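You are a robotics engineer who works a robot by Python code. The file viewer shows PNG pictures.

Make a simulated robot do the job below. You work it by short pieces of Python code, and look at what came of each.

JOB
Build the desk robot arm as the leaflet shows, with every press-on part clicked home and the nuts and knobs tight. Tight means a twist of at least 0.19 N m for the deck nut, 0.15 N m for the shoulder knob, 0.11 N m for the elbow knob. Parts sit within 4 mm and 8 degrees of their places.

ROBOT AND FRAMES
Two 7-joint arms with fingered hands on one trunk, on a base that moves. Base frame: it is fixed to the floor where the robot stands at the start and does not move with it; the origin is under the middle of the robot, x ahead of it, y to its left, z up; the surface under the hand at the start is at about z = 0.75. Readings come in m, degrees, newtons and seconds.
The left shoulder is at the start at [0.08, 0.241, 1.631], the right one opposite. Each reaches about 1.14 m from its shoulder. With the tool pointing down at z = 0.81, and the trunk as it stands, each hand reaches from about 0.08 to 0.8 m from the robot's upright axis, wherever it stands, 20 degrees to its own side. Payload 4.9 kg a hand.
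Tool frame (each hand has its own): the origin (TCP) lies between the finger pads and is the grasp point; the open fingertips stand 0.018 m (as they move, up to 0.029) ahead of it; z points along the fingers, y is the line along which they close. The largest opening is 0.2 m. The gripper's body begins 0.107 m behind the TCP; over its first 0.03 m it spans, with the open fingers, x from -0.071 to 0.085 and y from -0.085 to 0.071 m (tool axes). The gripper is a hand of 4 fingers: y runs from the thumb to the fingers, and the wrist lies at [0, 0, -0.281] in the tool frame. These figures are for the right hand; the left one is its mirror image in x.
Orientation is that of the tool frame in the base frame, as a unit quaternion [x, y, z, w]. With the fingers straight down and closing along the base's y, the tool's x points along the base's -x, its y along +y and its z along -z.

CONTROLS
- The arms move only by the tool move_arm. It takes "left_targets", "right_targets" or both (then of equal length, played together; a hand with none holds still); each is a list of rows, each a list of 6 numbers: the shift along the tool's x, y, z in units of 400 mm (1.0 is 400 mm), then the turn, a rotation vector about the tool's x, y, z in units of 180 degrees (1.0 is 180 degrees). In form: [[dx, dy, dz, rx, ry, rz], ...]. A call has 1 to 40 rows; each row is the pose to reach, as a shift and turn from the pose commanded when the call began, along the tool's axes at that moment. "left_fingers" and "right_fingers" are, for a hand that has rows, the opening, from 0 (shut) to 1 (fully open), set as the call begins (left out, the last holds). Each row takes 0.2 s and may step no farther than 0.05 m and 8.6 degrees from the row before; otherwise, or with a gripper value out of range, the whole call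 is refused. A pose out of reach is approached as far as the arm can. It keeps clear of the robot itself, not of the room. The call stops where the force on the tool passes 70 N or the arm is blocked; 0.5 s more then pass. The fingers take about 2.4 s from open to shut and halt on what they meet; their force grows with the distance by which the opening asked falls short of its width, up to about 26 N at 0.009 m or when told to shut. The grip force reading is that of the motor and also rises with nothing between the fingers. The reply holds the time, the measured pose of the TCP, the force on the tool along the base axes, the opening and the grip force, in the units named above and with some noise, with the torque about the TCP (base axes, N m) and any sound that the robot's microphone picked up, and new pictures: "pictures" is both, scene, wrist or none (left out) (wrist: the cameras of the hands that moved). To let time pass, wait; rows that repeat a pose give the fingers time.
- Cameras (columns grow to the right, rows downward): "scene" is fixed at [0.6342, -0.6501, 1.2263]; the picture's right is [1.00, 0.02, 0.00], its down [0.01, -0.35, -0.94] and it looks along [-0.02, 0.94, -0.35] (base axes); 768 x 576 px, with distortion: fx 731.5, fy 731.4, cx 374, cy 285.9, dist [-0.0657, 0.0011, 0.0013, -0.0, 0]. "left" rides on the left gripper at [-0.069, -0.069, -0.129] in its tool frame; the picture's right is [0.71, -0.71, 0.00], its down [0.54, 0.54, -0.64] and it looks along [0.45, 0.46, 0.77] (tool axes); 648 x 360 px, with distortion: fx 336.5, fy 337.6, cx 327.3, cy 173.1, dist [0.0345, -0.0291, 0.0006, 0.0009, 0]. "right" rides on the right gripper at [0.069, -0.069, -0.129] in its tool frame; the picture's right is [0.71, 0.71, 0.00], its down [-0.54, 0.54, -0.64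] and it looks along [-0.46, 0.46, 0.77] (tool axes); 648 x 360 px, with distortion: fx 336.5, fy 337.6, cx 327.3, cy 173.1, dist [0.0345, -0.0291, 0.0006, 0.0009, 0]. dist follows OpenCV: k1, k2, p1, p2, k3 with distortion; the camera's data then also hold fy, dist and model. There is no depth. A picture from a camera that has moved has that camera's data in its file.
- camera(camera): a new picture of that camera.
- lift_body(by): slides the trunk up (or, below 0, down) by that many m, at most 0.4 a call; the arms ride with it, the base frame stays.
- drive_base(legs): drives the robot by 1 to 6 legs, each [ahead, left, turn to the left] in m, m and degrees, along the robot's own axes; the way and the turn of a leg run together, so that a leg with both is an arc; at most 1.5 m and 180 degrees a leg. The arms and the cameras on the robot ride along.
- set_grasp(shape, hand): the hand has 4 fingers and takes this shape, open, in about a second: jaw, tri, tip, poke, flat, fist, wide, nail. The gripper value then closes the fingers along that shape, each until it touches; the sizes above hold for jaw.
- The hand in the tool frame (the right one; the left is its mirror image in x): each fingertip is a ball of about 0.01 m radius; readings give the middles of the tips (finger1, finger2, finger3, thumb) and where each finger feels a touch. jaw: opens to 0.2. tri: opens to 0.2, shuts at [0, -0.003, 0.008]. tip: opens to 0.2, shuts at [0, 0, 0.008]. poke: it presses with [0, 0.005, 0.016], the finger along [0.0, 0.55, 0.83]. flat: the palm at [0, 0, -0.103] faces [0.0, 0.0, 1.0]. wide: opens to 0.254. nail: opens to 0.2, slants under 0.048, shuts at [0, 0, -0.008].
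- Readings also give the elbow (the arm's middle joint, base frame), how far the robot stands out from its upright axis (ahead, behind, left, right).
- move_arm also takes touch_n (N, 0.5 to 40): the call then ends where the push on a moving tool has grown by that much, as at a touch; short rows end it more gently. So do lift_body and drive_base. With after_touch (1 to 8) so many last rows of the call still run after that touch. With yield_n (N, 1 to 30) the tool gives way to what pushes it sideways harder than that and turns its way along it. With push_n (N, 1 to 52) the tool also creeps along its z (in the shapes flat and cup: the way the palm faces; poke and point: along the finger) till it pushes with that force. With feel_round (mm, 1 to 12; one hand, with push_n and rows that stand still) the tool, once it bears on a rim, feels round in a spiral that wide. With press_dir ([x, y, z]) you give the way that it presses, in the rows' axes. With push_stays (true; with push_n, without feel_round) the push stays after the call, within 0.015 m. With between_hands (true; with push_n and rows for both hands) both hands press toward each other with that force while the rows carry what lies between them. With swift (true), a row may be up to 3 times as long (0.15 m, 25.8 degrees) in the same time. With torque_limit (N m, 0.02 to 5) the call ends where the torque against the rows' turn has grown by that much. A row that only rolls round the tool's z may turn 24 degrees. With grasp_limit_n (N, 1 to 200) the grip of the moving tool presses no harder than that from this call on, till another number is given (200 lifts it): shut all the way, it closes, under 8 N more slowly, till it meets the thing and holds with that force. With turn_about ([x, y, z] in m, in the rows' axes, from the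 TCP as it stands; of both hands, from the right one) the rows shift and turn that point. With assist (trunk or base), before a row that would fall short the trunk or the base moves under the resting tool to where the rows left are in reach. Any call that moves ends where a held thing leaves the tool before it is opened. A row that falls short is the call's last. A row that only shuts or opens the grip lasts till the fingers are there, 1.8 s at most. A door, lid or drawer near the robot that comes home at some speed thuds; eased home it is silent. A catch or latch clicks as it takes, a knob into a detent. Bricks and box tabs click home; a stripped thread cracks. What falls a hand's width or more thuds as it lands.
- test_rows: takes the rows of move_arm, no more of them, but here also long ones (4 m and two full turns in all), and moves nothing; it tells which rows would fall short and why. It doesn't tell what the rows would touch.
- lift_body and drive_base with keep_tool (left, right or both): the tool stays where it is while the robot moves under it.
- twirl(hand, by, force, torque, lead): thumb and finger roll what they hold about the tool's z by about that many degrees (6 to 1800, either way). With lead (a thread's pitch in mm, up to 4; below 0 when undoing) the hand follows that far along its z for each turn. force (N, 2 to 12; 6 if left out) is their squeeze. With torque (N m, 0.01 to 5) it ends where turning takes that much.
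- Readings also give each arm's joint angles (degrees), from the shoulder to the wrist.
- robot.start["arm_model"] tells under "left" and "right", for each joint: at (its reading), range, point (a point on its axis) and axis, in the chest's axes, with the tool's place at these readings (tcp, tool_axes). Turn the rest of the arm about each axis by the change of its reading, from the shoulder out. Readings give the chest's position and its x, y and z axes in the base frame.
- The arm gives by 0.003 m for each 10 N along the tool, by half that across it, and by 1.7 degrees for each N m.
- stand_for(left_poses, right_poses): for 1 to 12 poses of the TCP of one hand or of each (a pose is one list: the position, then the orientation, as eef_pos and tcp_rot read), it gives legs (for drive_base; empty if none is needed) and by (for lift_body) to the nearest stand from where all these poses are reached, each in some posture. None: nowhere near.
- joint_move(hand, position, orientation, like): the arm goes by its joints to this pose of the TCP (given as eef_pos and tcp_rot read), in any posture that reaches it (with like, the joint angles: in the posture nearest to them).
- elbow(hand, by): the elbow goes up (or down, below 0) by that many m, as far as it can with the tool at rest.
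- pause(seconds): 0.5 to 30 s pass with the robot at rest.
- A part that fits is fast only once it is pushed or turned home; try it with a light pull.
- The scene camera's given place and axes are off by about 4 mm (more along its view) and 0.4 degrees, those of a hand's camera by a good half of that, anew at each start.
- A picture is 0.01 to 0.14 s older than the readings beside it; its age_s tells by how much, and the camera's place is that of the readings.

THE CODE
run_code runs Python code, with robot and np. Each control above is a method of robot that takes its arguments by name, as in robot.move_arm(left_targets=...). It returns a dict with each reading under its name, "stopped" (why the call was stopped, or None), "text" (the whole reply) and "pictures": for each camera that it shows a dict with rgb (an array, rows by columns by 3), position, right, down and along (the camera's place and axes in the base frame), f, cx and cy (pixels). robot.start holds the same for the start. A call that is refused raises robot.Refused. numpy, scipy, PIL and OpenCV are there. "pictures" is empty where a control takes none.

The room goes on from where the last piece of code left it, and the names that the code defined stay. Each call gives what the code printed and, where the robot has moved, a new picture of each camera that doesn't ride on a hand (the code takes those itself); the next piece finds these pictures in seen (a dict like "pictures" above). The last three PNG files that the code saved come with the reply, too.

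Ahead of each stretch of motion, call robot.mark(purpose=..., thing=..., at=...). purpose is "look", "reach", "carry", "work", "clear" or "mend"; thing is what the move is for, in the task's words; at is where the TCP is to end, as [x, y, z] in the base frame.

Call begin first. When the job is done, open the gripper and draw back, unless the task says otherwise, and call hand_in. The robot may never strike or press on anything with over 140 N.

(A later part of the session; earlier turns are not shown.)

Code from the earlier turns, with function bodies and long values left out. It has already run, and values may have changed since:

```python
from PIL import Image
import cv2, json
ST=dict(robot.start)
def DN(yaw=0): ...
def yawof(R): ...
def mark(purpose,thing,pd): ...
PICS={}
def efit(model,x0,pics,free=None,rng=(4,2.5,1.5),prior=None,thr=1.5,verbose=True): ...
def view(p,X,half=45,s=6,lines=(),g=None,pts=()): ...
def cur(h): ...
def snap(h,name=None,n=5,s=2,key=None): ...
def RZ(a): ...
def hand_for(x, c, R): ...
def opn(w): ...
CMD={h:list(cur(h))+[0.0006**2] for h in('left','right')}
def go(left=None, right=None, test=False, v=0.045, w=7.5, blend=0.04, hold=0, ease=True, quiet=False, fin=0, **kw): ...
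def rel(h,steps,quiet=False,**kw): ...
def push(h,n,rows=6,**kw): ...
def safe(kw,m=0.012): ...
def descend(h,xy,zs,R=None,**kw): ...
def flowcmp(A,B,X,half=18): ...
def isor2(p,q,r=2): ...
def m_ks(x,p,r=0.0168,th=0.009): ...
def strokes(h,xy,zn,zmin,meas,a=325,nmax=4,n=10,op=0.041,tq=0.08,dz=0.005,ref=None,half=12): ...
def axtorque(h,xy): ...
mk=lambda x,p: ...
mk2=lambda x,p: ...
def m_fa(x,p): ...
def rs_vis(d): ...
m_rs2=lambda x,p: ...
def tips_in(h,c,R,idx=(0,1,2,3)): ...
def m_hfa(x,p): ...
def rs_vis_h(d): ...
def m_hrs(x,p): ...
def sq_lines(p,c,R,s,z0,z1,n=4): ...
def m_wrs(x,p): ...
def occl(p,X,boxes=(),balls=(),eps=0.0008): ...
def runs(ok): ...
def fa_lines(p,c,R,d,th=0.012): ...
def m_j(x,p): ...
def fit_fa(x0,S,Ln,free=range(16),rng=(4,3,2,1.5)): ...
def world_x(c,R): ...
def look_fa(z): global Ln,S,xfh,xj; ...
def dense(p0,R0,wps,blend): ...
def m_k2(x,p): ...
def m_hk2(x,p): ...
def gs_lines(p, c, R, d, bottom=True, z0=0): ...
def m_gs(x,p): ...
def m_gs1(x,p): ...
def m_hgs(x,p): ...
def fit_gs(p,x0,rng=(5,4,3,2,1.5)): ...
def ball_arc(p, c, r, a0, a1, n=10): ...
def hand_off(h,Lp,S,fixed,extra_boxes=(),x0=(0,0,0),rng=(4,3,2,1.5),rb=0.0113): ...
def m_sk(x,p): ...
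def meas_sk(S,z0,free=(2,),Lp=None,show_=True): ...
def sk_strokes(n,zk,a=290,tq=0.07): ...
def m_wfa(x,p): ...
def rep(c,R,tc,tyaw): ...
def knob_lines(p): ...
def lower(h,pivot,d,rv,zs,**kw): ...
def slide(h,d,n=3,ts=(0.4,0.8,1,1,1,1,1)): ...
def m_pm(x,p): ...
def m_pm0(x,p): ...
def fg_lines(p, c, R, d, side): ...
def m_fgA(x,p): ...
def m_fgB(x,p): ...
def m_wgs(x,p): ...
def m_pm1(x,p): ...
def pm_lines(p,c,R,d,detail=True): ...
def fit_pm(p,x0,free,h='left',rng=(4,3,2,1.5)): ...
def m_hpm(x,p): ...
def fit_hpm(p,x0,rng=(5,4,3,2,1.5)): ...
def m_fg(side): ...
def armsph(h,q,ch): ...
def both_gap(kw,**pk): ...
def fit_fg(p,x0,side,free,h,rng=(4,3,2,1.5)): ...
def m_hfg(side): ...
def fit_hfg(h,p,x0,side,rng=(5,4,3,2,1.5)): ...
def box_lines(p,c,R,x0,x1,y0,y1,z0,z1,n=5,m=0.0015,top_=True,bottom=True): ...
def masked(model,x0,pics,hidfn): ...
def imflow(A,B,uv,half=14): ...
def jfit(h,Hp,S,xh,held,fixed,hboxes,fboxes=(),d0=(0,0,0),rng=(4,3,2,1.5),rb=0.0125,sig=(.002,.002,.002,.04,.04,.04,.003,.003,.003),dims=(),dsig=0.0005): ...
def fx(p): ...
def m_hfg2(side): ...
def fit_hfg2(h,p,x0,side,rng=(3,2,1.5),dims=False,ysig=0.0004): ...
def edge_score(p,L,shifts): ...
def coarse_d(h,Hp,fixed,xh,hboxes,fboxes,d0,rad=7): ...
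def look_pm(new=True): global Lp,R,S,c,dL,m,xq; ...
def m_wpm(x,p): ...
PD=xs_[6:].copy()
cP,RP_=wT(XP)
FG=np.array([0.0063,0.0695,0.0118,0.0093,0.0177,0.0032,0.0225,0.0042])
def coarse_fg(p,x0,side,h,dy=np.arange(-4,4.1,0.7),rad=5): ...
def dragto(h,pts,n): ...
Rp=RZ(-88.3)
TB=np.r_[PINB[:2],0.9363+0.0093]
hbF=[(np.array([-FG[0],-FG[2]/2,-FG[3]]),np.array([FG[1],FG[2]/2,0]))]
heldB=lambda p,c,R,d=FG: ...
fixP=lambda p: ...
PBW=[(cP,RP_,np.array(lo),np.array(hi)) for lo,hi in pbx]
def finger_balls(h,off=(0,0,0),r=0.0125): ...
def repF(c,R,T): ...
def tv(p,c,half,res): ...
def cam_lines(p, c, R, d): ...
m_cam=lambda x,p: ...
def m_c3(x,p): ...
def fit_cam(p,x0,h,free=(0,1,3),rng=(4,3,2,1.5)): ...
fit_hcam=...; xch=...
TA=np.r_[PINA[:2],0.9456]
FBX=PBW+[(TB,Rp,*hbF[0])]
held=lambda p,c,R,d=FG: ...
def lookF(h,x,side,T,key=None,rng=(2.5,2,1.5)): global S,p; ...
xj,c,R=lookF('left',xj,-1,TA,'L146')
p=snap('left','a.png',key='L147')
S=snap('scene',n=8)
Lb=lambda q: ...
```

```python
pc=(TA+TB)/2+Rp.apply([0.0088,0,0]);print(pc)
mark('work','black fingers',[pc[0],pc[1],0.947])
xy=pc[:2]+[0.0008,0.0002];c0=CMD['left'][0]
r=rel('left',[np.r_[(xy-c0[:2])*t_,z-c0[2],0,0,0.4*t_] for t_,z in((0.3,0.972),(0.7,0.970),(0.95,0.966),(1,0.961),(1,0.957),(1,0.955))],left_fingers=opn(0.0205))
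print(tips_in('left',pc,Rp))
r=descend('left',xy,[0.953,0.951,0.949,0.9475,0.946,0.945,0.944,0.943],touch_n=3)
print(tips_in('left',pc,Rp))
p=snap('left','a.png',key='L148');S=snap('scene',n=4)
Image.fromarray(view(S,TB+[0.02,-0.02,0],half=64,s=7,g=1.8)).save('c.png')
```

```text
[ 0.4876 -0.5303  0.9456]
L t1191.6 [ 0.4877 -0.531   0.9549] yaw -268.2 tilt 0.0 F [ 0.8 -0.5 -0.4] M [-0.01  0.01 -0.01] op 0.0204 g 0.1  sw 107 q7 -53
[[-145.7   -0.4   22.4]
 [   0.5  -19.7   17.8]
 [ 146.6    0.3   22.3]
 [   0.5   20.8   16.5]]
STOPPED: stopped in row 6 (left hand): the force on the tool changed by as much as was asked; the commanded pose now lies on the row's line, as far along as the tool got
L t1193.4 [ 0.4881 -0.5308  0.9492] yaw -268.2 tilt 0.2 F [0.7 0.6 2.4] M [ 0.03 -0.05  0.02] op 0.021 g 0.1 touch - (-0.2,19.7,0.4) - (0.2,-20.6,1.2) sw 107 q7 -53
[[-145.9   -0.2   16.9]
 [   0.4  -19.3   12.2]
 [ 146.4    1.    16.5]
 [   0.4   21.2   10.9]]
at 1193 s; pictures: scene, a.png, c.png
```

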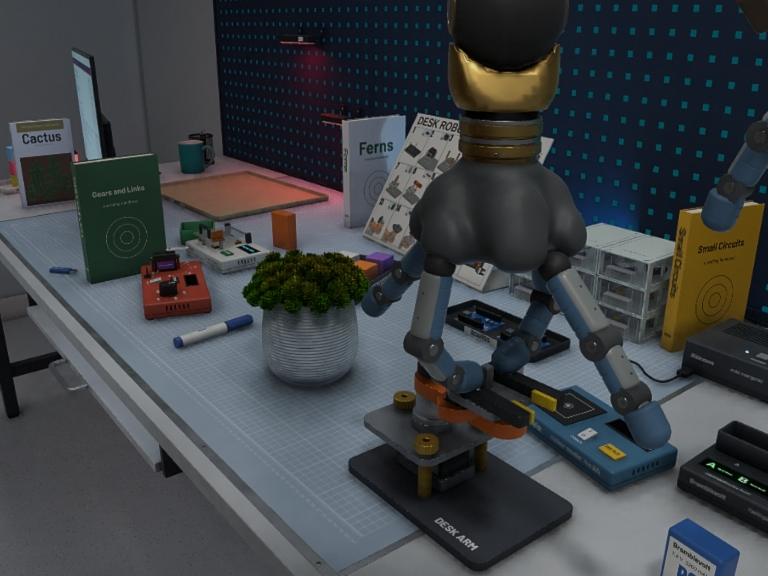

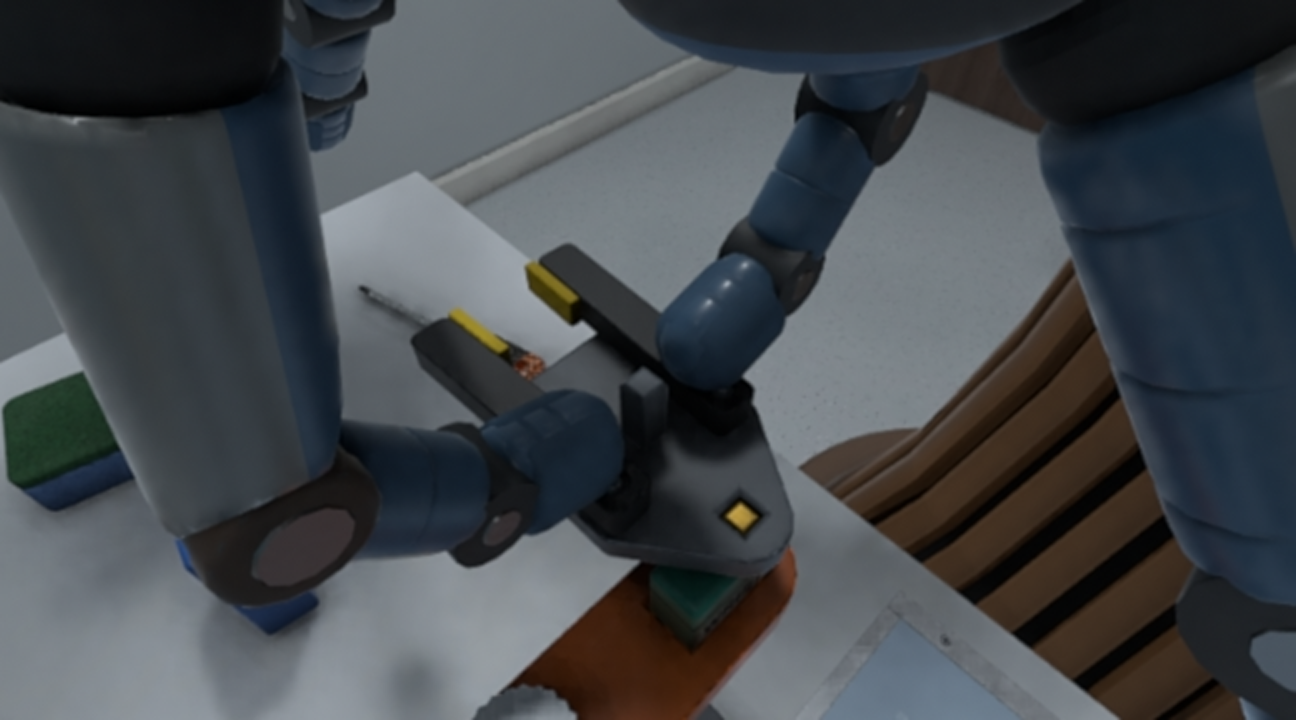

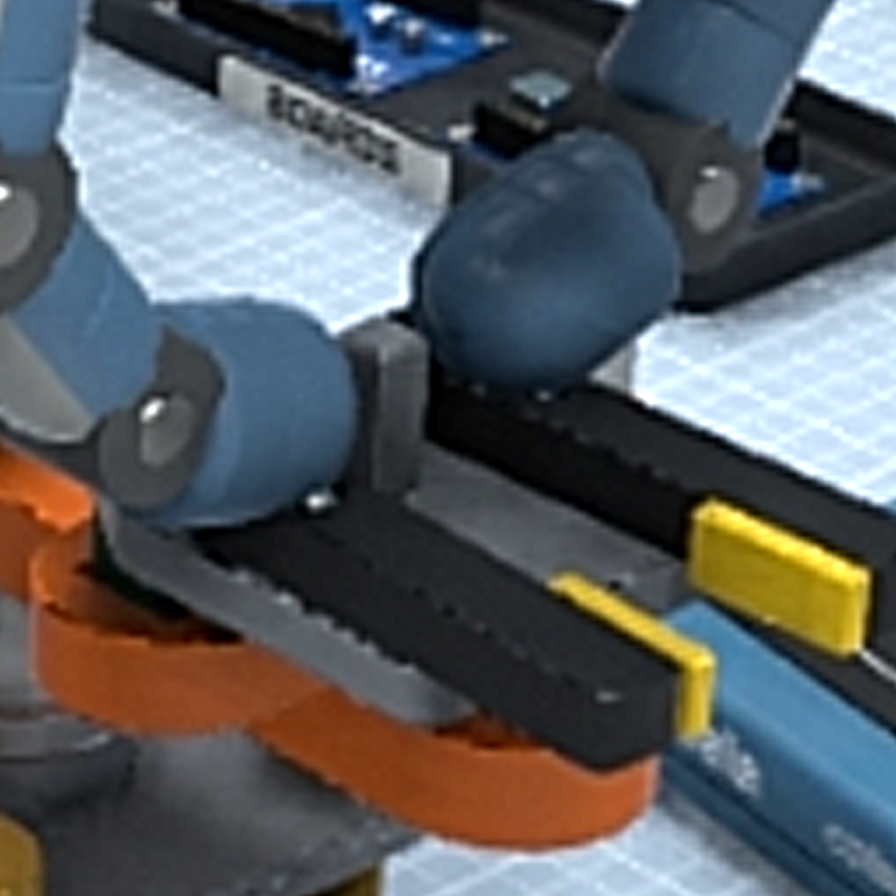

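```python
r=push('left',18,rows=7)
print(ST['left_fingertips'],r.get('heard'))
S=snap('scene',n=4);Image.fromarray(view(S,TB+[0.02,-0.02,0],half=64,s=7,g=1.8)).save('c.png')
for X in[(0.484,-0.546,0.762),(0.618,-0.546,0.762),(0.512,-0.432,0.825)]: print(flowcmp(PICS['S132'],S,X))
```

```text
L t1195.0 [ 0.4892 -0.5308  0.9471] yaw -268.4 tilt 0.4 F [ 1.   0.6 14.8] M [ 0.04 -0.07 -0.06] op 0.0213 g 0.0 touch - (-0.1,19.4,-0.6) - (0.5,-18.0,-0.3) sw 107 q7 -53
   F now [ 1.3  0.8 19.8]
[[-0.1464, 0.0003, -0.0132], [0.0004, 0.0192, -0.0089], [0.1459, -0.0001, -0.013], [-0.0003, -0.0178, -0.0091]] None
(array([-0.46,  0.04], dtype=float32), 0.969)
(array([-0.54, -0.23], dtype=float32), 0.967)
(array([-0.08,  0.13], dtype=float32), 0.947)
at 1195 s; pictures: scene, c.png
```

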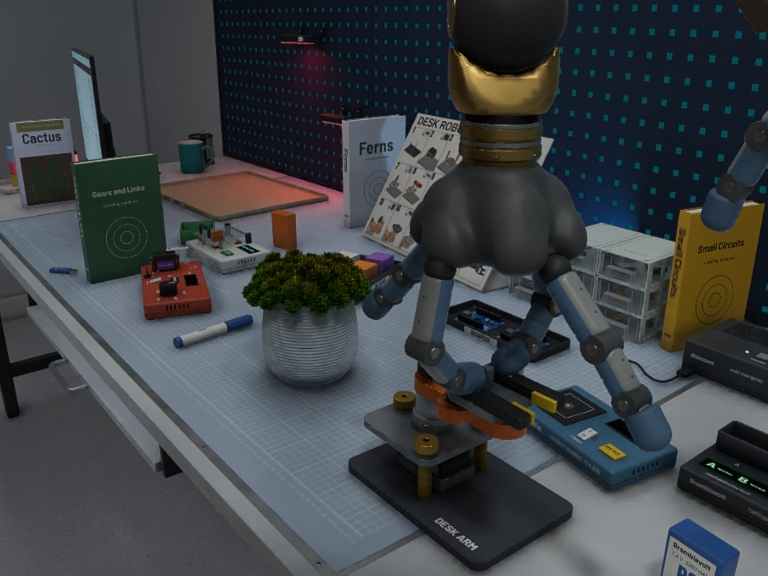

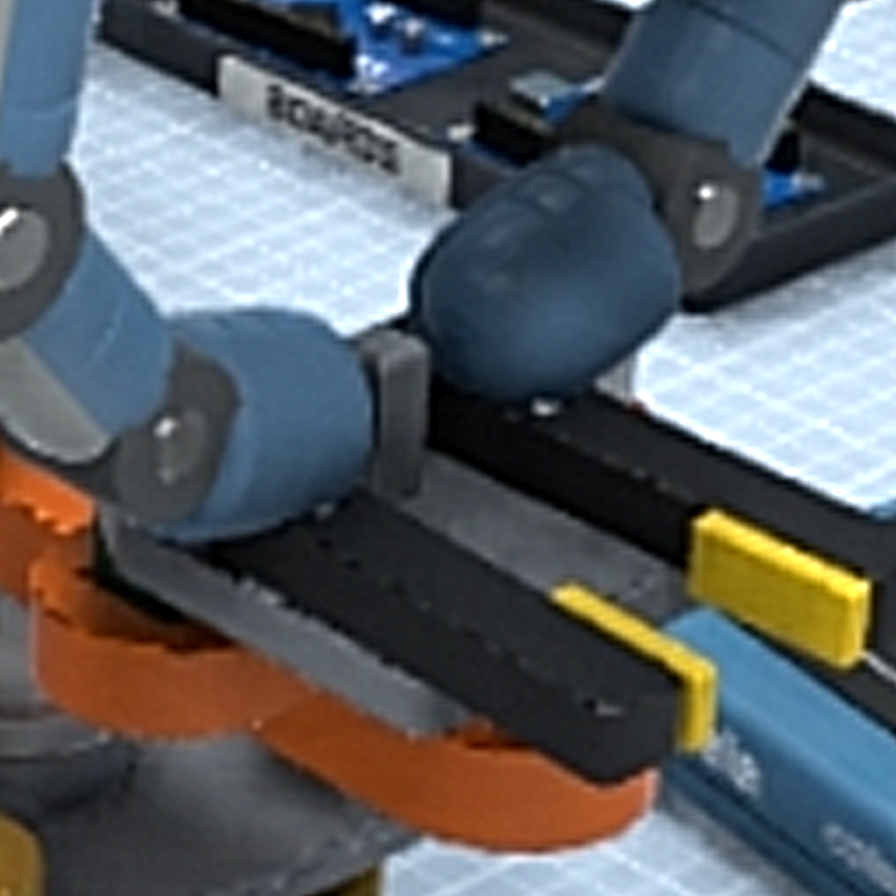

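```python
pq=snap('right',n=8,key='R149');xch,m=fit_hcam(pq,xch,dims=True)
POSTW=cP+RP_.apply([PD[6],0,0]);print(POSTW,PD[7:9])
TC=np.r_[POSTW[:2],0.9456]
xl=xch.copy();xl[:3]=[0.001,0,0.0212];xl[3:6]=(DN(0).inv()*RZ(0.1)).as_rotvec()
pH,RH=hand_for(xl,np.r_[POSTW[:2],0.956+0.009],Rp);print(pH,yawof(RH))
c0=cur('left');pl=(np.array([0.70,-0.27,1.07]),DN(-262))
kw=dict(left=[(c0[0]+[0,0,0.012],CMD['left'][1]),(c0[0]+[0.005,0.01,0.06],CMD['left'][1]),(np.array([0.58,-0.38,1.06]),DN(-265)),pl],right=[(np.array([0.53,-0.70,1.07]),RH),(pH+[0.004,-0.02,0.045],RH),(pH,RH)])
print(both_gap(kw,v=0.035,blend=0.025));safe(kw)
```

```text
in hand [ 0.7 -0.4 22.3] ypr [ 0.2 -2.8  0.7] [22.3 43.9 27.2]
[ 0.4876 -0.5307  0.9364] [0.0077 0.0197]
[ 0.4876 -0.5317  0.9862] -88.4
[ 0.083  0.068  0.038 -0.    -0.009  0.013  0.03   0.055  0.083  0.1    0.124  0.154  0.174  0.182]
 check left ('plant', 0.136) monitor 0.526 ikerr 0.00 q [  59  100 -106  121   90  -72  -95]
 check right ('plant', 0.245) monitor 1.007 ikerr 0.00 q [  27   93 -114  130   76  -70   86]
11 every row is in reach
at 1195 s; pictures: scene
```

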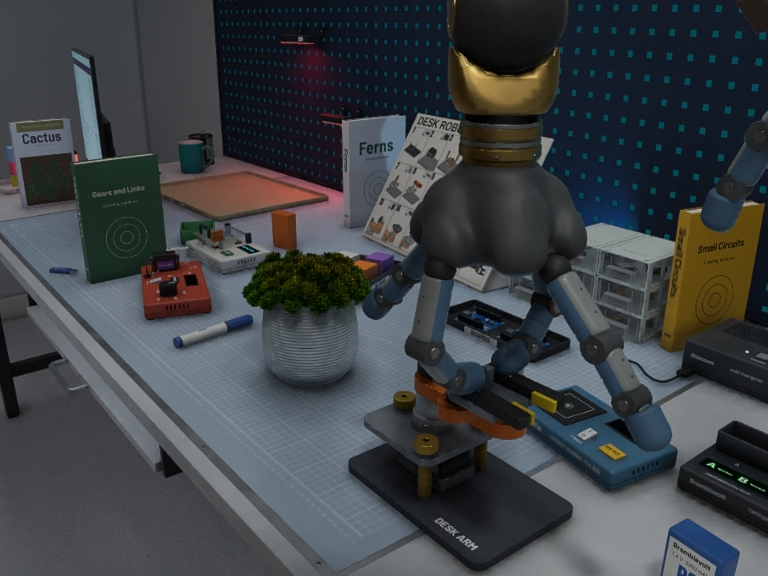

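```python
kl=dict(left=kw['left']);g=both_gap(kl,v=0.04,blend=0.02);print(g);assert g.min()>0.03
mark('clear','black fingers',pl[0]);r=go(**kl,v=0.04,blend=0.02,left_fingers=opn(0.04))
S=snap('scene',n=10,key='S150');Lq=snap('left','a.png',key='L150')
for X in[(0.484,-0.546,0.762),(0.618,-0.546,0.762),(0.512,-0.432,0.825),(0.4615,-0.565,0.933)]: print(flowcmp(PICS['S132'],S,X,half=12))
def m_fgS(side): return lambda x,p:fg_lines(p,np.array(x[:3]),RZ(x[3]),FG,side)[:-1]
out=[]
for T,side in((TB,1),(TA,-1)):
    x0=np.r_[T,-88.3];bx=FBX[:-1]+([(TB,Rp,*hbF[0])] if side<0 else [])+[(T,Rp,np.array([0.047,min(side*0.0059,side*0.010),-0.0093]),np.array([0.0695,max(side*0.0059,side*0.010),0]))]
    m=masked(m_fgS(side),x0,[S],lambda p,i,l:occl(p,l,bx,[],eps=0.0025));x=efit(m,x0,[S],free=[0,1,3],rng=(3,2,1.5));out+=m(x,S)
    print('centre off',((x[:3]+RZ(x[3]).apply([0.0316,0,0])-T-Rp.apply([0.0316,0,0]))*1e3).round(1),'dyaw',round(x[3]+88.3,1))
Image.fromarray(view(S,TB+[0.025,-0.025,0],half=68,s=7,g=1.8,lines=out)).save('c.png')
```

```text
[0.093 0.092 0.076 0.065 0.058 0.064 0.082 0.106 0.133 0.164 0.197 0.221 0.231]
L t1198.7 [ 0.6988 -0.268   1.0671] yaw -262.0 tilt 0.2 F [ 0.1  0.9 -0.2] M [-0.    0.01 -0.03] op 0.0455 g 0.2  sw 114 q7 -95
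   err [[-1.2, 2.0, -2.9]]
(array([-0.77,  0.2 ], dtype=float32), 0.965)
(array([-0.45, -0.25], dtype=float32), 0.973)
(array([-0.  ,  0.32], dtype=float32), 0.847)
(array([-0.02, -0.05], dtype=float32), 0.949)
fit [  0.4696  -0.5223   0.9456 -91.6411] n 83/92 med 0.35 px
centre off [-0.4 -0.2  0. ] dyaw -3.3
fit [  0.5066  -0.5203   0.9456 -86.5345] n 69/75 med 0.32 px
centre off [1.1 0.7 0. ] dyaw 1.8
at 1199 s; pictures: scene, a.png, c.png
```

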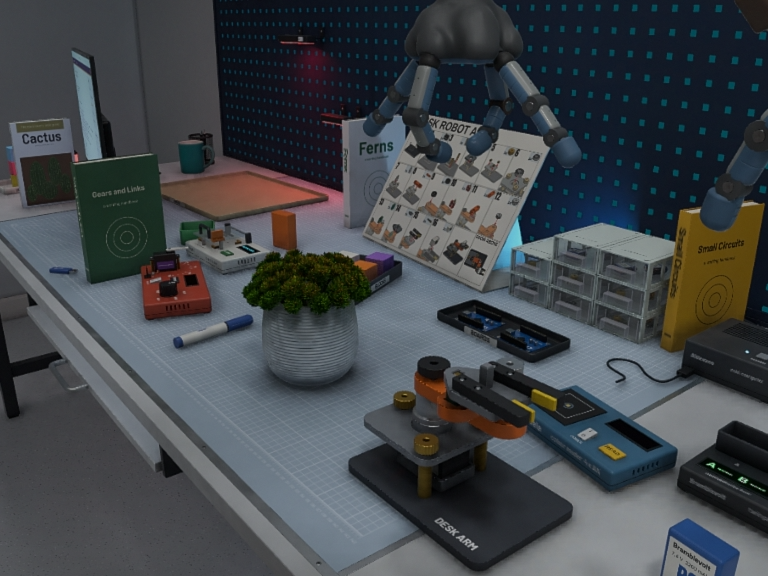

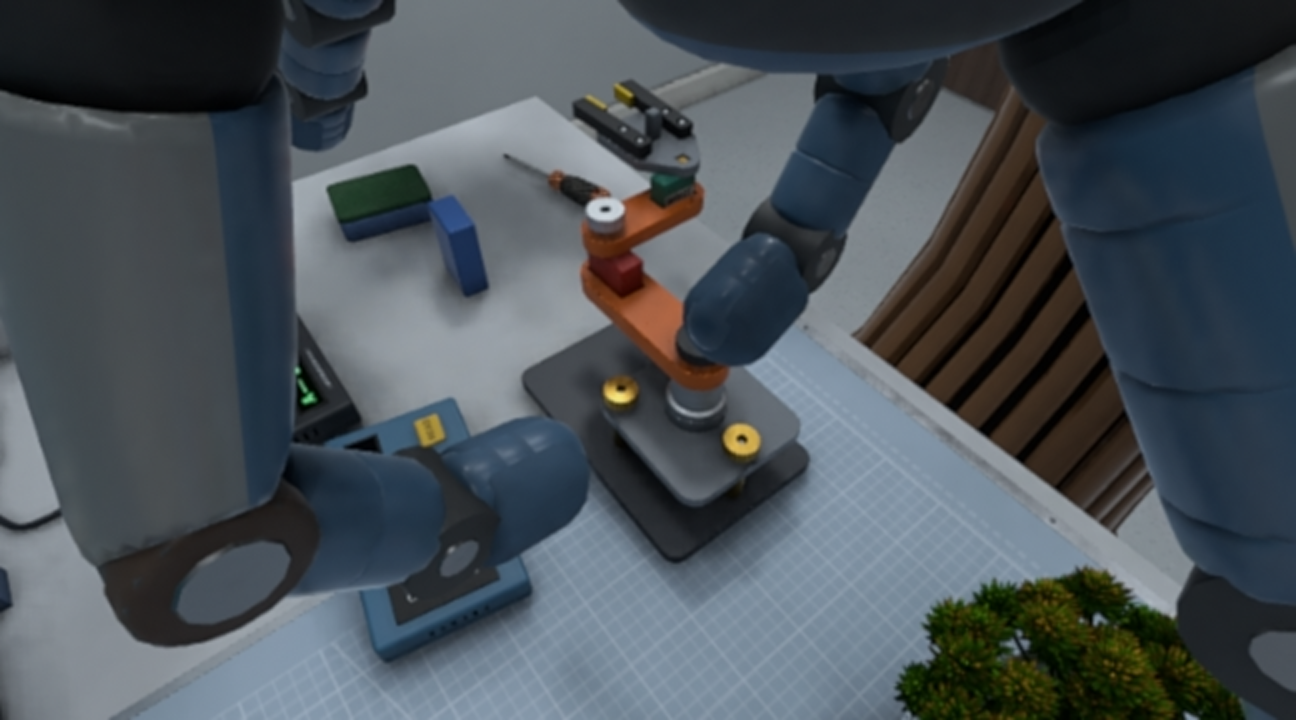

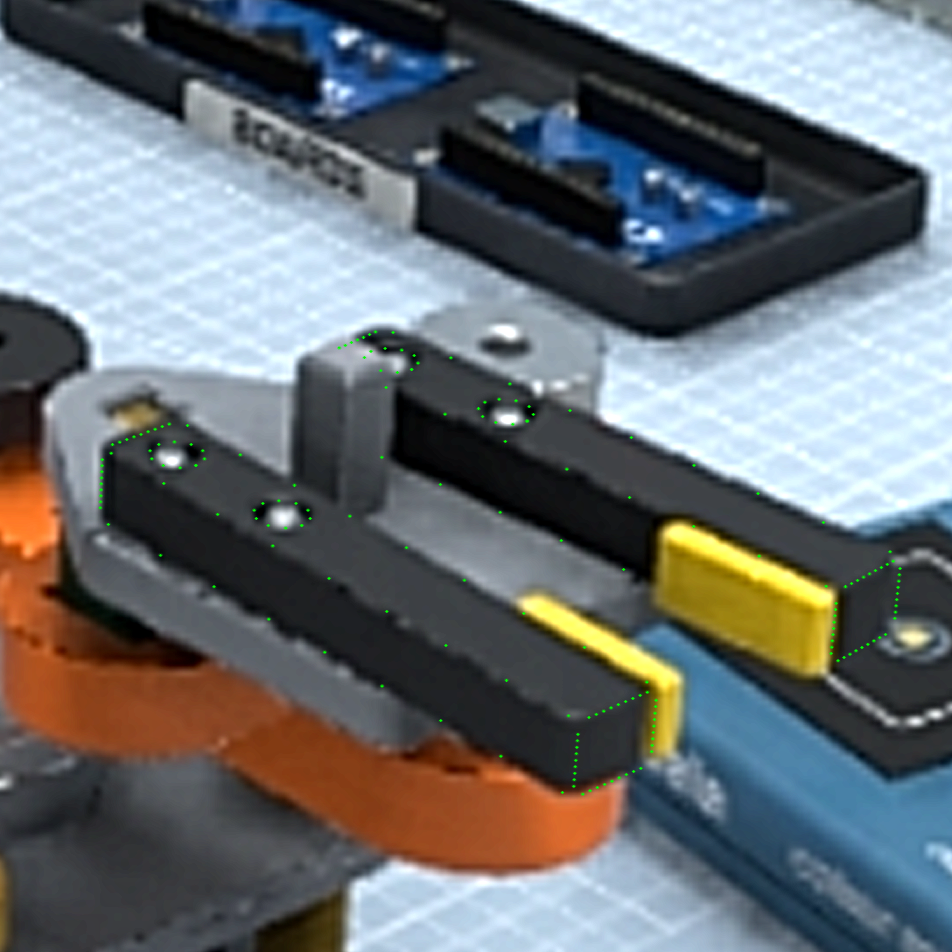

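```python
kr=dict(right=[(pH+[0.01,-0.035,0.05],RH),(pH,RH)]);g=both_gap(kr);print(g.min());safe(kr);assert g.min()>0.04
mark('carry','camera',pH-[0,0,0.019]);r=go(**kr,v=0.04,blend=0.03,fin=1)
XFB=np.r_[0.4696,-0.5223,0.9456,-91.6];XFA_=np.r_[0.5066,-0.5203,0.9456,-86.5]
FBX=PBW+[(x[:3],RZ(x[3]),*hbF[0]) for x in(XFB,XFA_)]
def fixP2(p): return pm_lines(p,cP,RP_,PD)[:-8]+fg_lines(p,XFB[:3],RZ(XFB[3]),FG,1)[:-1]+fg_lines(p,XFA_[:3],RZ(XFA_[3]),FG,-1)[:-1]
CDm=np.array([0.0228,0.0445,0.0255])
def lookC(x,key=None,dims=False,rng=(4,3,2,1.5)):
    global p,S,CDm
    p=snap('right',key=key);S=snap('scene',key=key and 'S'+key[1:])
    return fitC(x,dims,rng)
def fitC(x,dims=False,rng=(4,3,2,1.5)):
    global CDm
    held=lambda p,c,R,d=CDm:cam_lines(p,c,R,d);hb=[(np.array([-CDm[0]/2,-CDm[1]/2,0]),np.array([CDm[0]/2,CDm[1]/2,CDm[2]])),(np.array([0,-0.007,0.005]),np.array([CDm[0]/2+0.005,0.007,0.019]))]
    xj,c,R,m=jfit('right',p,S,x,held,fixP2,hb,FBX,d0=x[6:9],rb=0.0125,rng=rng,dims=CDm if dims else (),dsig=0.002)
    if dims: CDm=xj[9:].copy()
    print((xj[:3]*1e3).round(1),(xj[6:9]*1e3).round(1),(CDm*1e3).round(1));rep(c,R,TC,-88.3)
    Image.fromarray(view(p,c+[0,0,0.0],half=90,s=5,lines=m(xj,p))).save('b.png')
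    Image.fromarray(view(S,c+[0,-0.005,0.002],half=56,s=8,lines=m(xj,S),g=1.6)).save('c.png')
    return xj[:9],c,R
xj,c,R=lookC(np.r_[xch[:6],0,0,0.001],'R151',dims=True)
Image.fromarray(cv2.resize(p['rgb'],None,fx=2,fy=2)[::-1,::-1]).save('a.png')
```

```text
0.182
 check right ('plant', 0.245) monitor 1.007 ikerr 0.00 q [  28   93 -114  130   76  -70   87]
9 every row is in reach
R t1202.1 [ 0.4867 -0.5316  0.9892] yaw -88.1 tilt 0.2 F [ 0.4 -0.2 -0.2] M [0.01 0.   0.02] op 0.0424 g 18.1 touch - (0.2,24.9,8.5) - (0.3,-21.5,7.0) sw 101 q7 86
   err [[-0.9, 0.1, 3.0]]
fit [ 0.0008  0.0007  0.0224 -0.0351  3.144  -0.0032  0.001   0.0001 -0.0014  0.0232  0.0453  0.0247] n 218/277 med 0.31 px
[ 0.8  0.7 22.4] [ 1.   0.1 -1.4] [23.2 45.3 24.7]
  off mm [ 0.9  0.1 19.9] axis [-0.1 -0.4] dyaw -1.1
at 1202 s; pictures: scene, b.png, c.png, a.png
```

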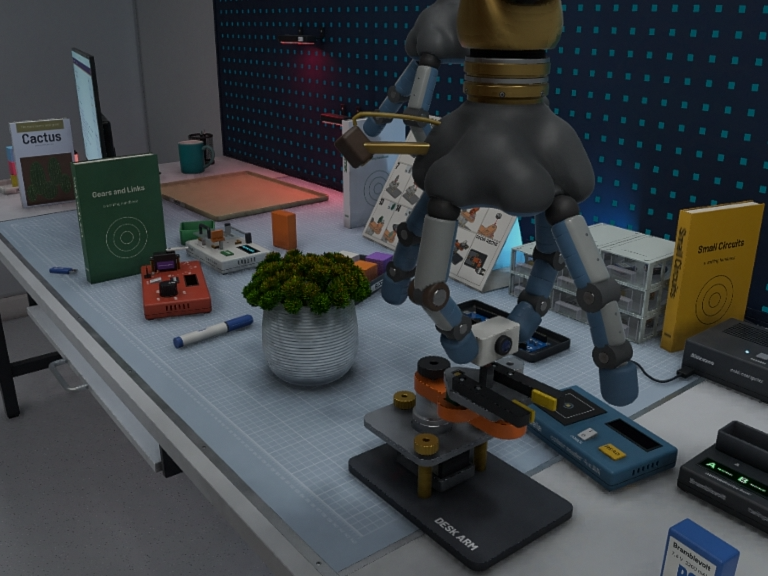

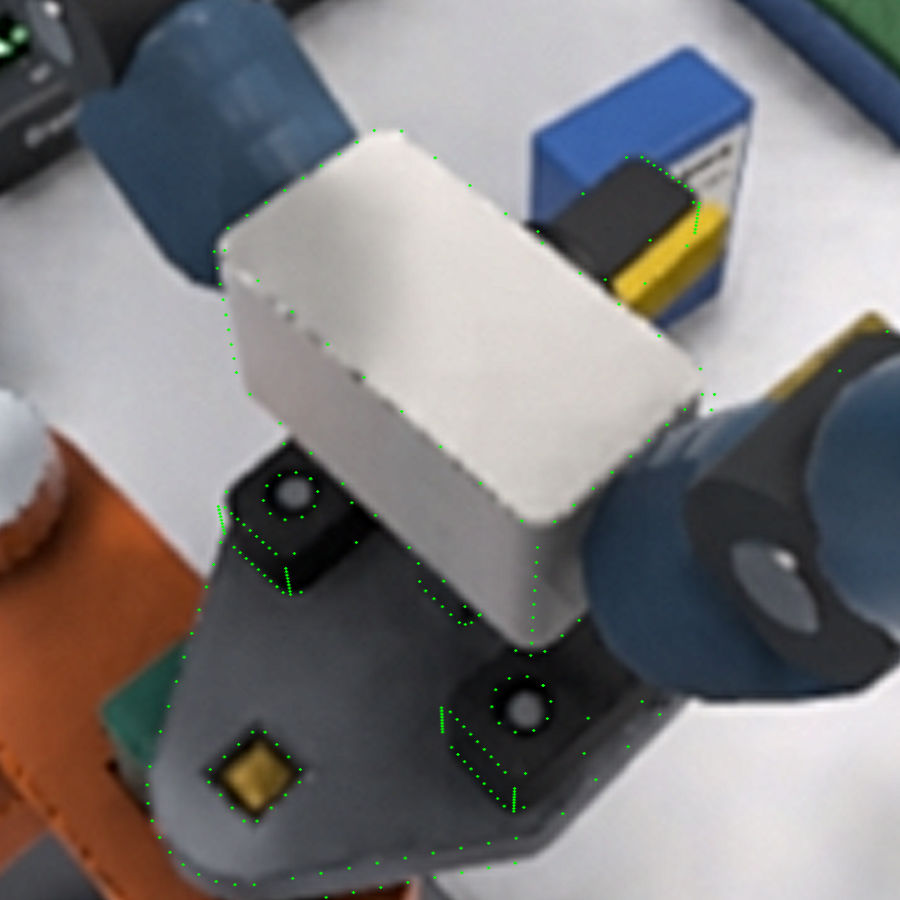

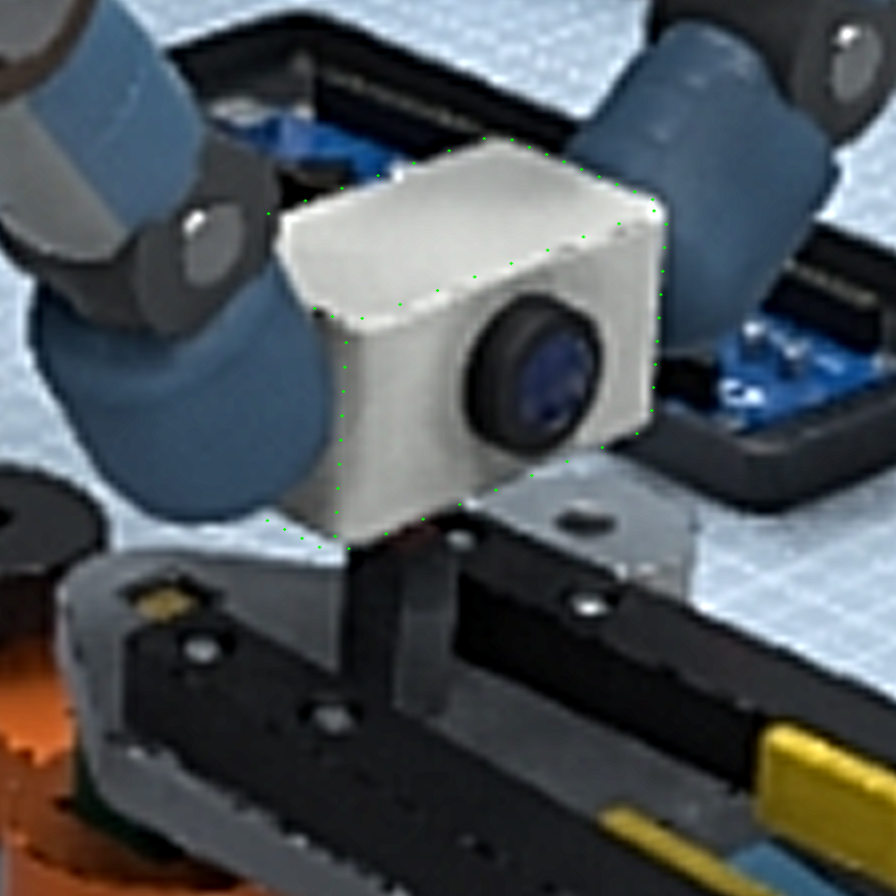

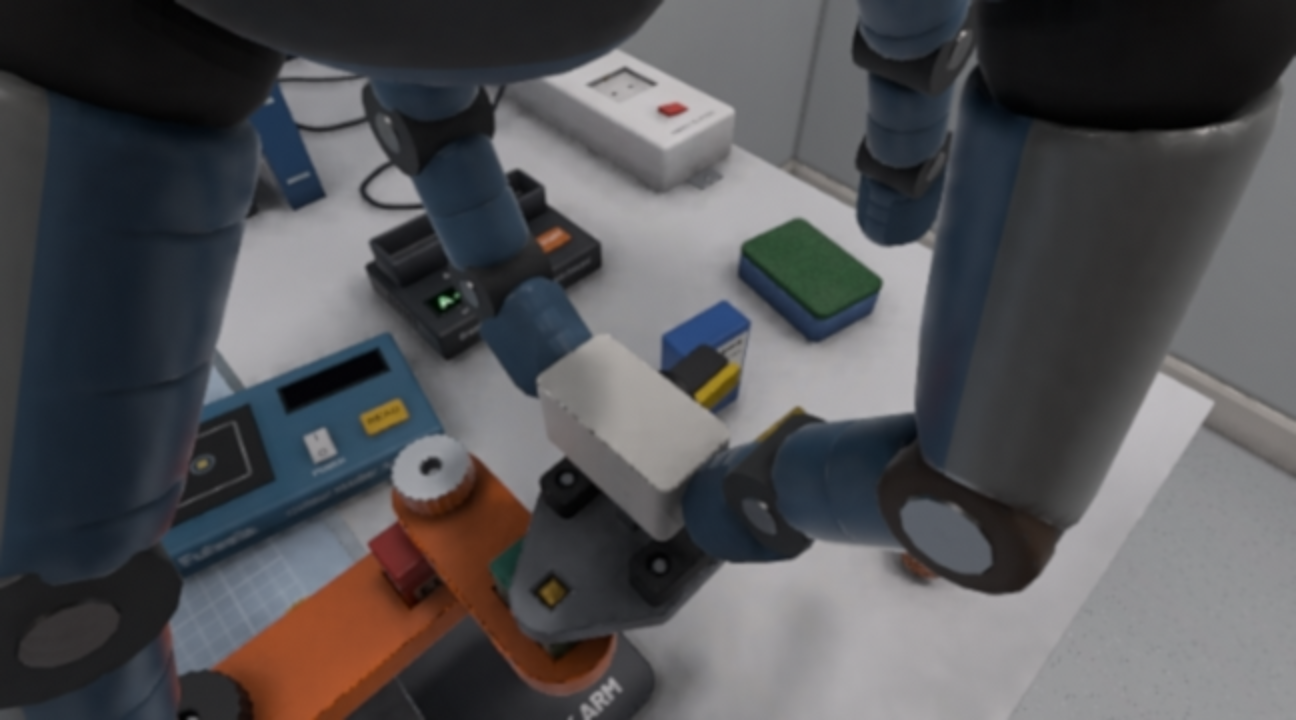

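```python
print(CMD['right'][0],cur('right')[0])
mark('work','camera',cur('right')[0]-[0,0,0.02])
r=lower('right',c,(-0.0009,-0.0001),(0,0,0.7),[0.002,0.0045,0.0062,0.0065],touch_n=2.5)
xj,c,R=lookC(xj,'R152',rng=(3,2,1.5))
```

```text
[ 0.4871 -0.5316  0.9882] [ 0.4867 -0.5316  0.9892]
R t1203.1 [ 0.4873 -0.5314  0.9821] yaw -87.6 tilt 0.4 F [ 0.1  0.2 -1.6] M [ 0.    0.   -0.01] op 0.0424 g 18.1 touch - (-0.8,24.2,8.1) - (-0.7,-22.0,7.9) sw 101 q7 85
fit [ 0.0008  0.0007  0.0224 -0.031   3.144  -0.0057  0.0004 -0.0007 -0.0006] n 226/274 med 0.41 px
[ 0.8  0.7 22.4] [ 0.4 -0.7 -0.6] [23.2 45.3 24.7]
  off mm [ 0.8 -0.4 13.5] axis [-0.1 -0.5] dyaw -0.4
at 1203 s; pictures: scene, b.png, c.png
```

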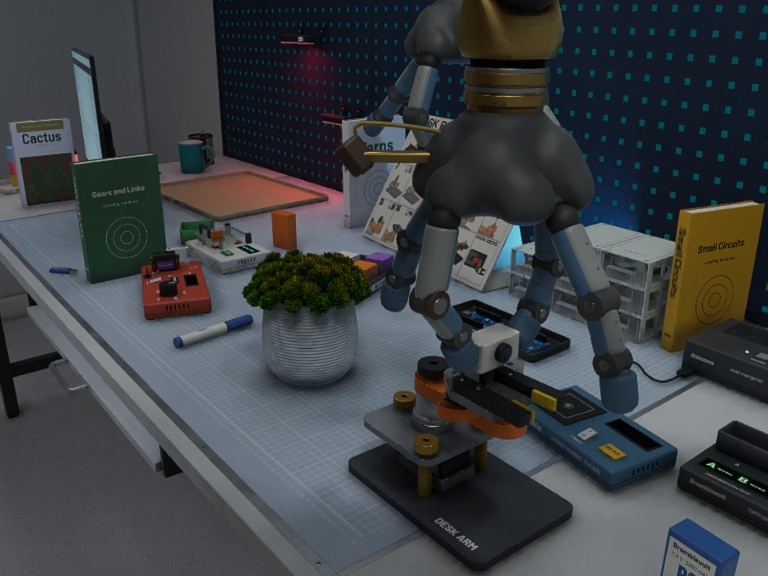

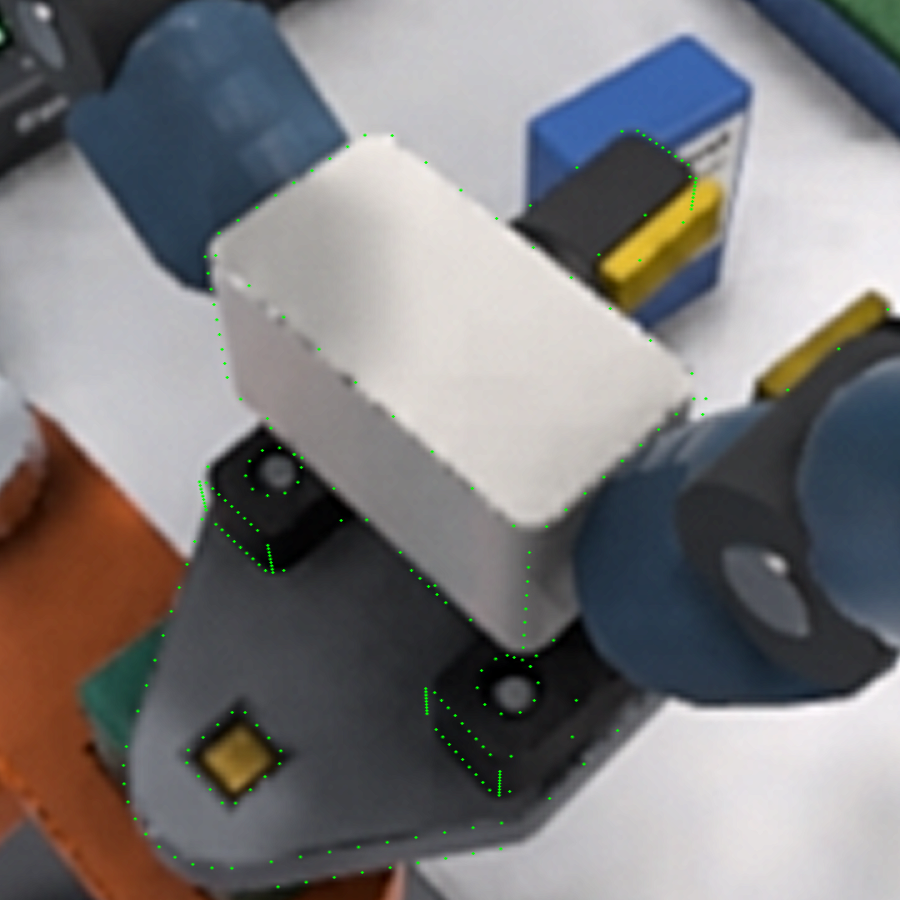

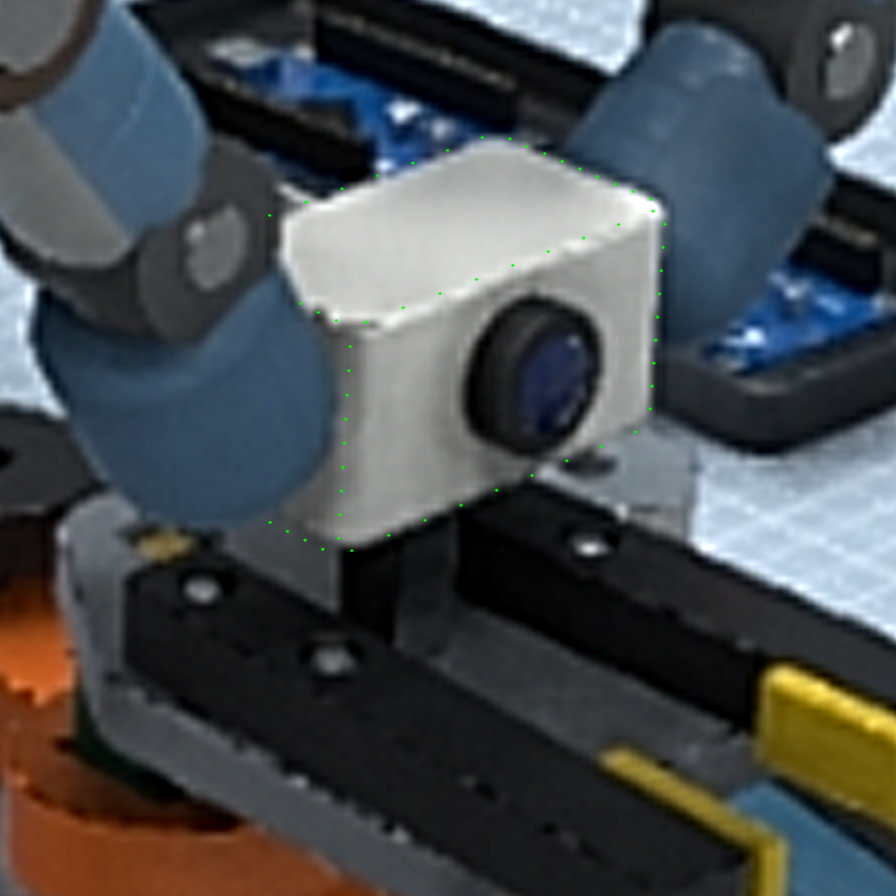

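```python
r=lower('right',c,(-0.0007,0.00035),(0,0,0.2),[0.0008,0.002,0.0033,0.0046,0.006,0.008,0.010,0.0115],touch_n=2.5)
xj,c,R=lookC(xj,'R153',rng=(3,2,1.5))
```

```text
R t1205.1 [ 0.486  -0.5332  0.9704] yaw -87.7 tilt 0.3 F [1.4 0.4 1.1] M [ 0.04 -0.01  0.03] op 0.0435 g 17.6 touch - (-0.4,21.8,6.8) - (-0.1,-22.9,7.4) sw 101 q7 85
fit [ 0.0012  0.0005  0.0224 -0.0499  3.1699 -0.0474  0.0004  0.0013  0.0002] n 202/261 med 0.33 px
[ 1.2  0.5 22.4] [0.4 1.3 0.2] [23.2 45.3 24.7]
  off mm [-0.7  0.   2.7] axis [-1.6 -2. ] dyaw -1.1
at 1205 s; pictures: scene, b.png, c.png
```

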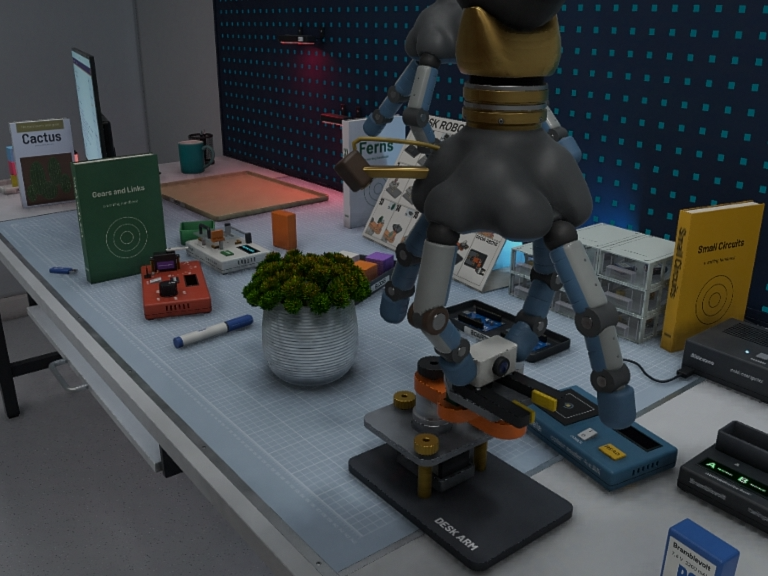

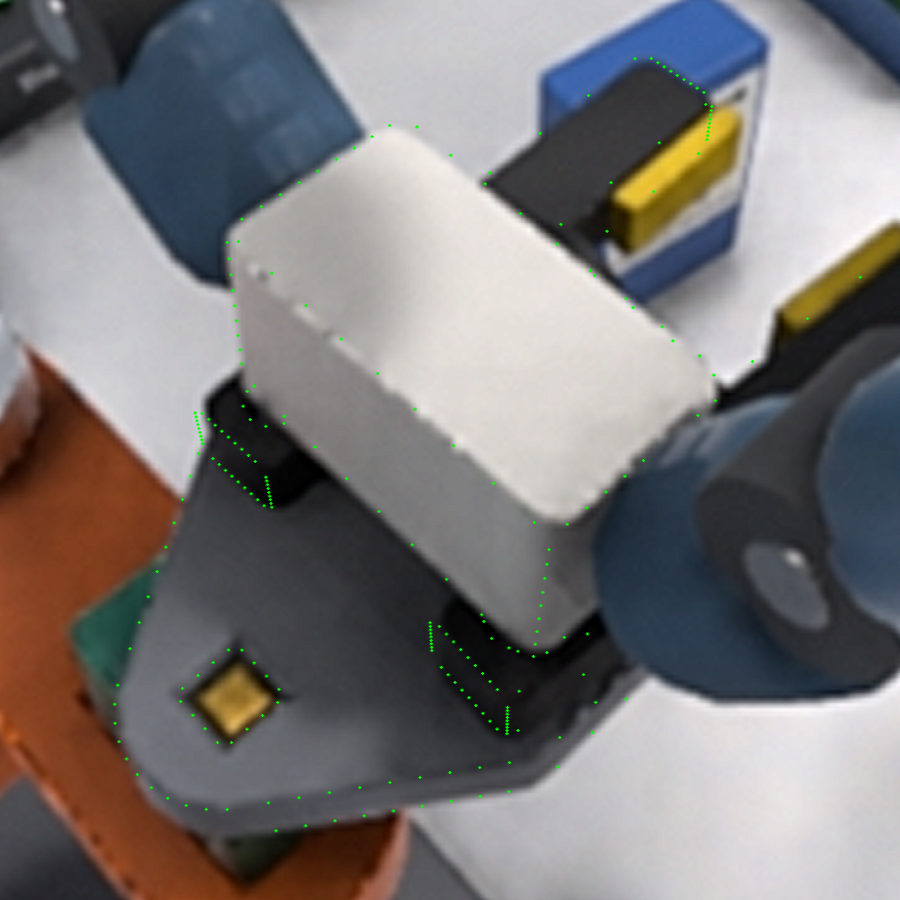

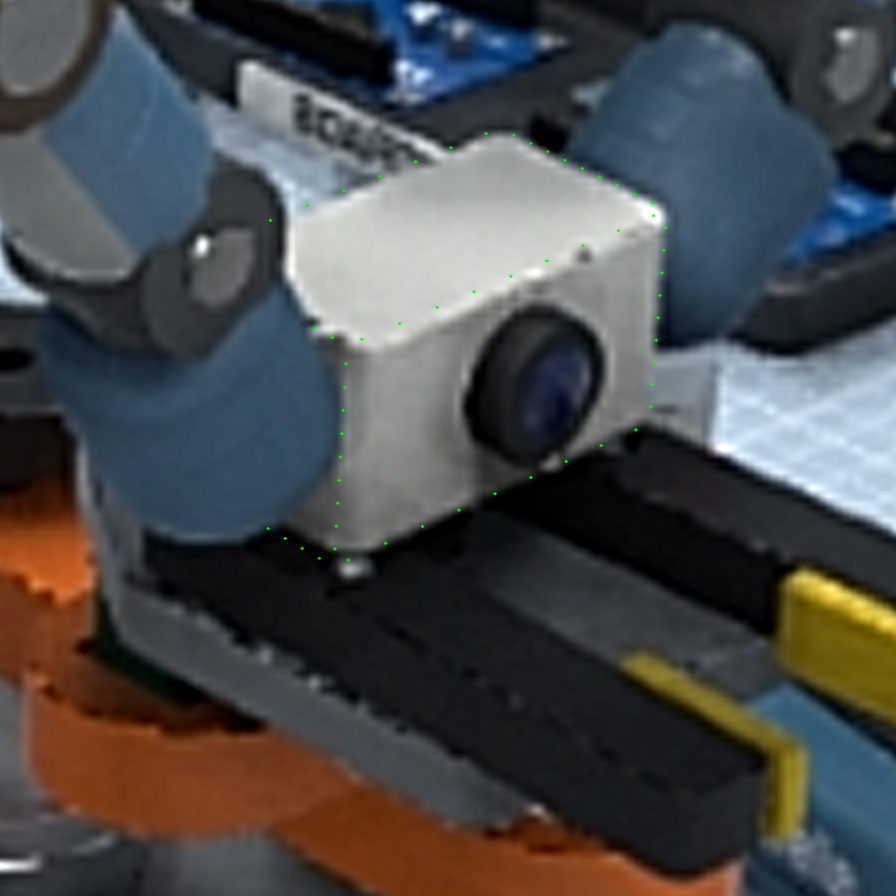

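```python
r=lower('right',c,(0.0009,0.0007),(0,0,0.4),[0.0003,0.001,0.0018,0.0026,0.0034,0.0042,0.005],touch_n=6)
print(r.get('heard'))
xj,c,R=lookC(xj,'R154',rng=(3,2,1.5))
```

```text
STOPPED: stopped in row 7 (right hand): the force on the tool changed by as much as was asked; the commanded pose now lies on the row's line, as far along as the tool got
  * heard : snap
R t1207.2 [ 0.486  -0.5306  0.969 ] yaw -87.1 tilt 0.3 F [-0.1 -0.9  0.8] M [ 0.02  0.06 -0.02] op 0.0436 g 17.8 touch - (0.3,23.3,7.2) - (-0.5,-22.6,6.6) sw 101 q7 84
snap
fit [ 0.0003  0.0001  0.0219 -0.0669  3.1303 -0.0259  0.0007 -0.0003 -0.0005] n 206/258 med 0.36 px
[ 0.3  0.1 21.9] [ 0.7 -0.3 -0.5] [23.2 45.3 24.7]
  off mm [-0.8  0.2  1. ] axis [-0.8  0.3] dyaw -1.2
at 1207 s; pictures: scene, b.png, c.png
```

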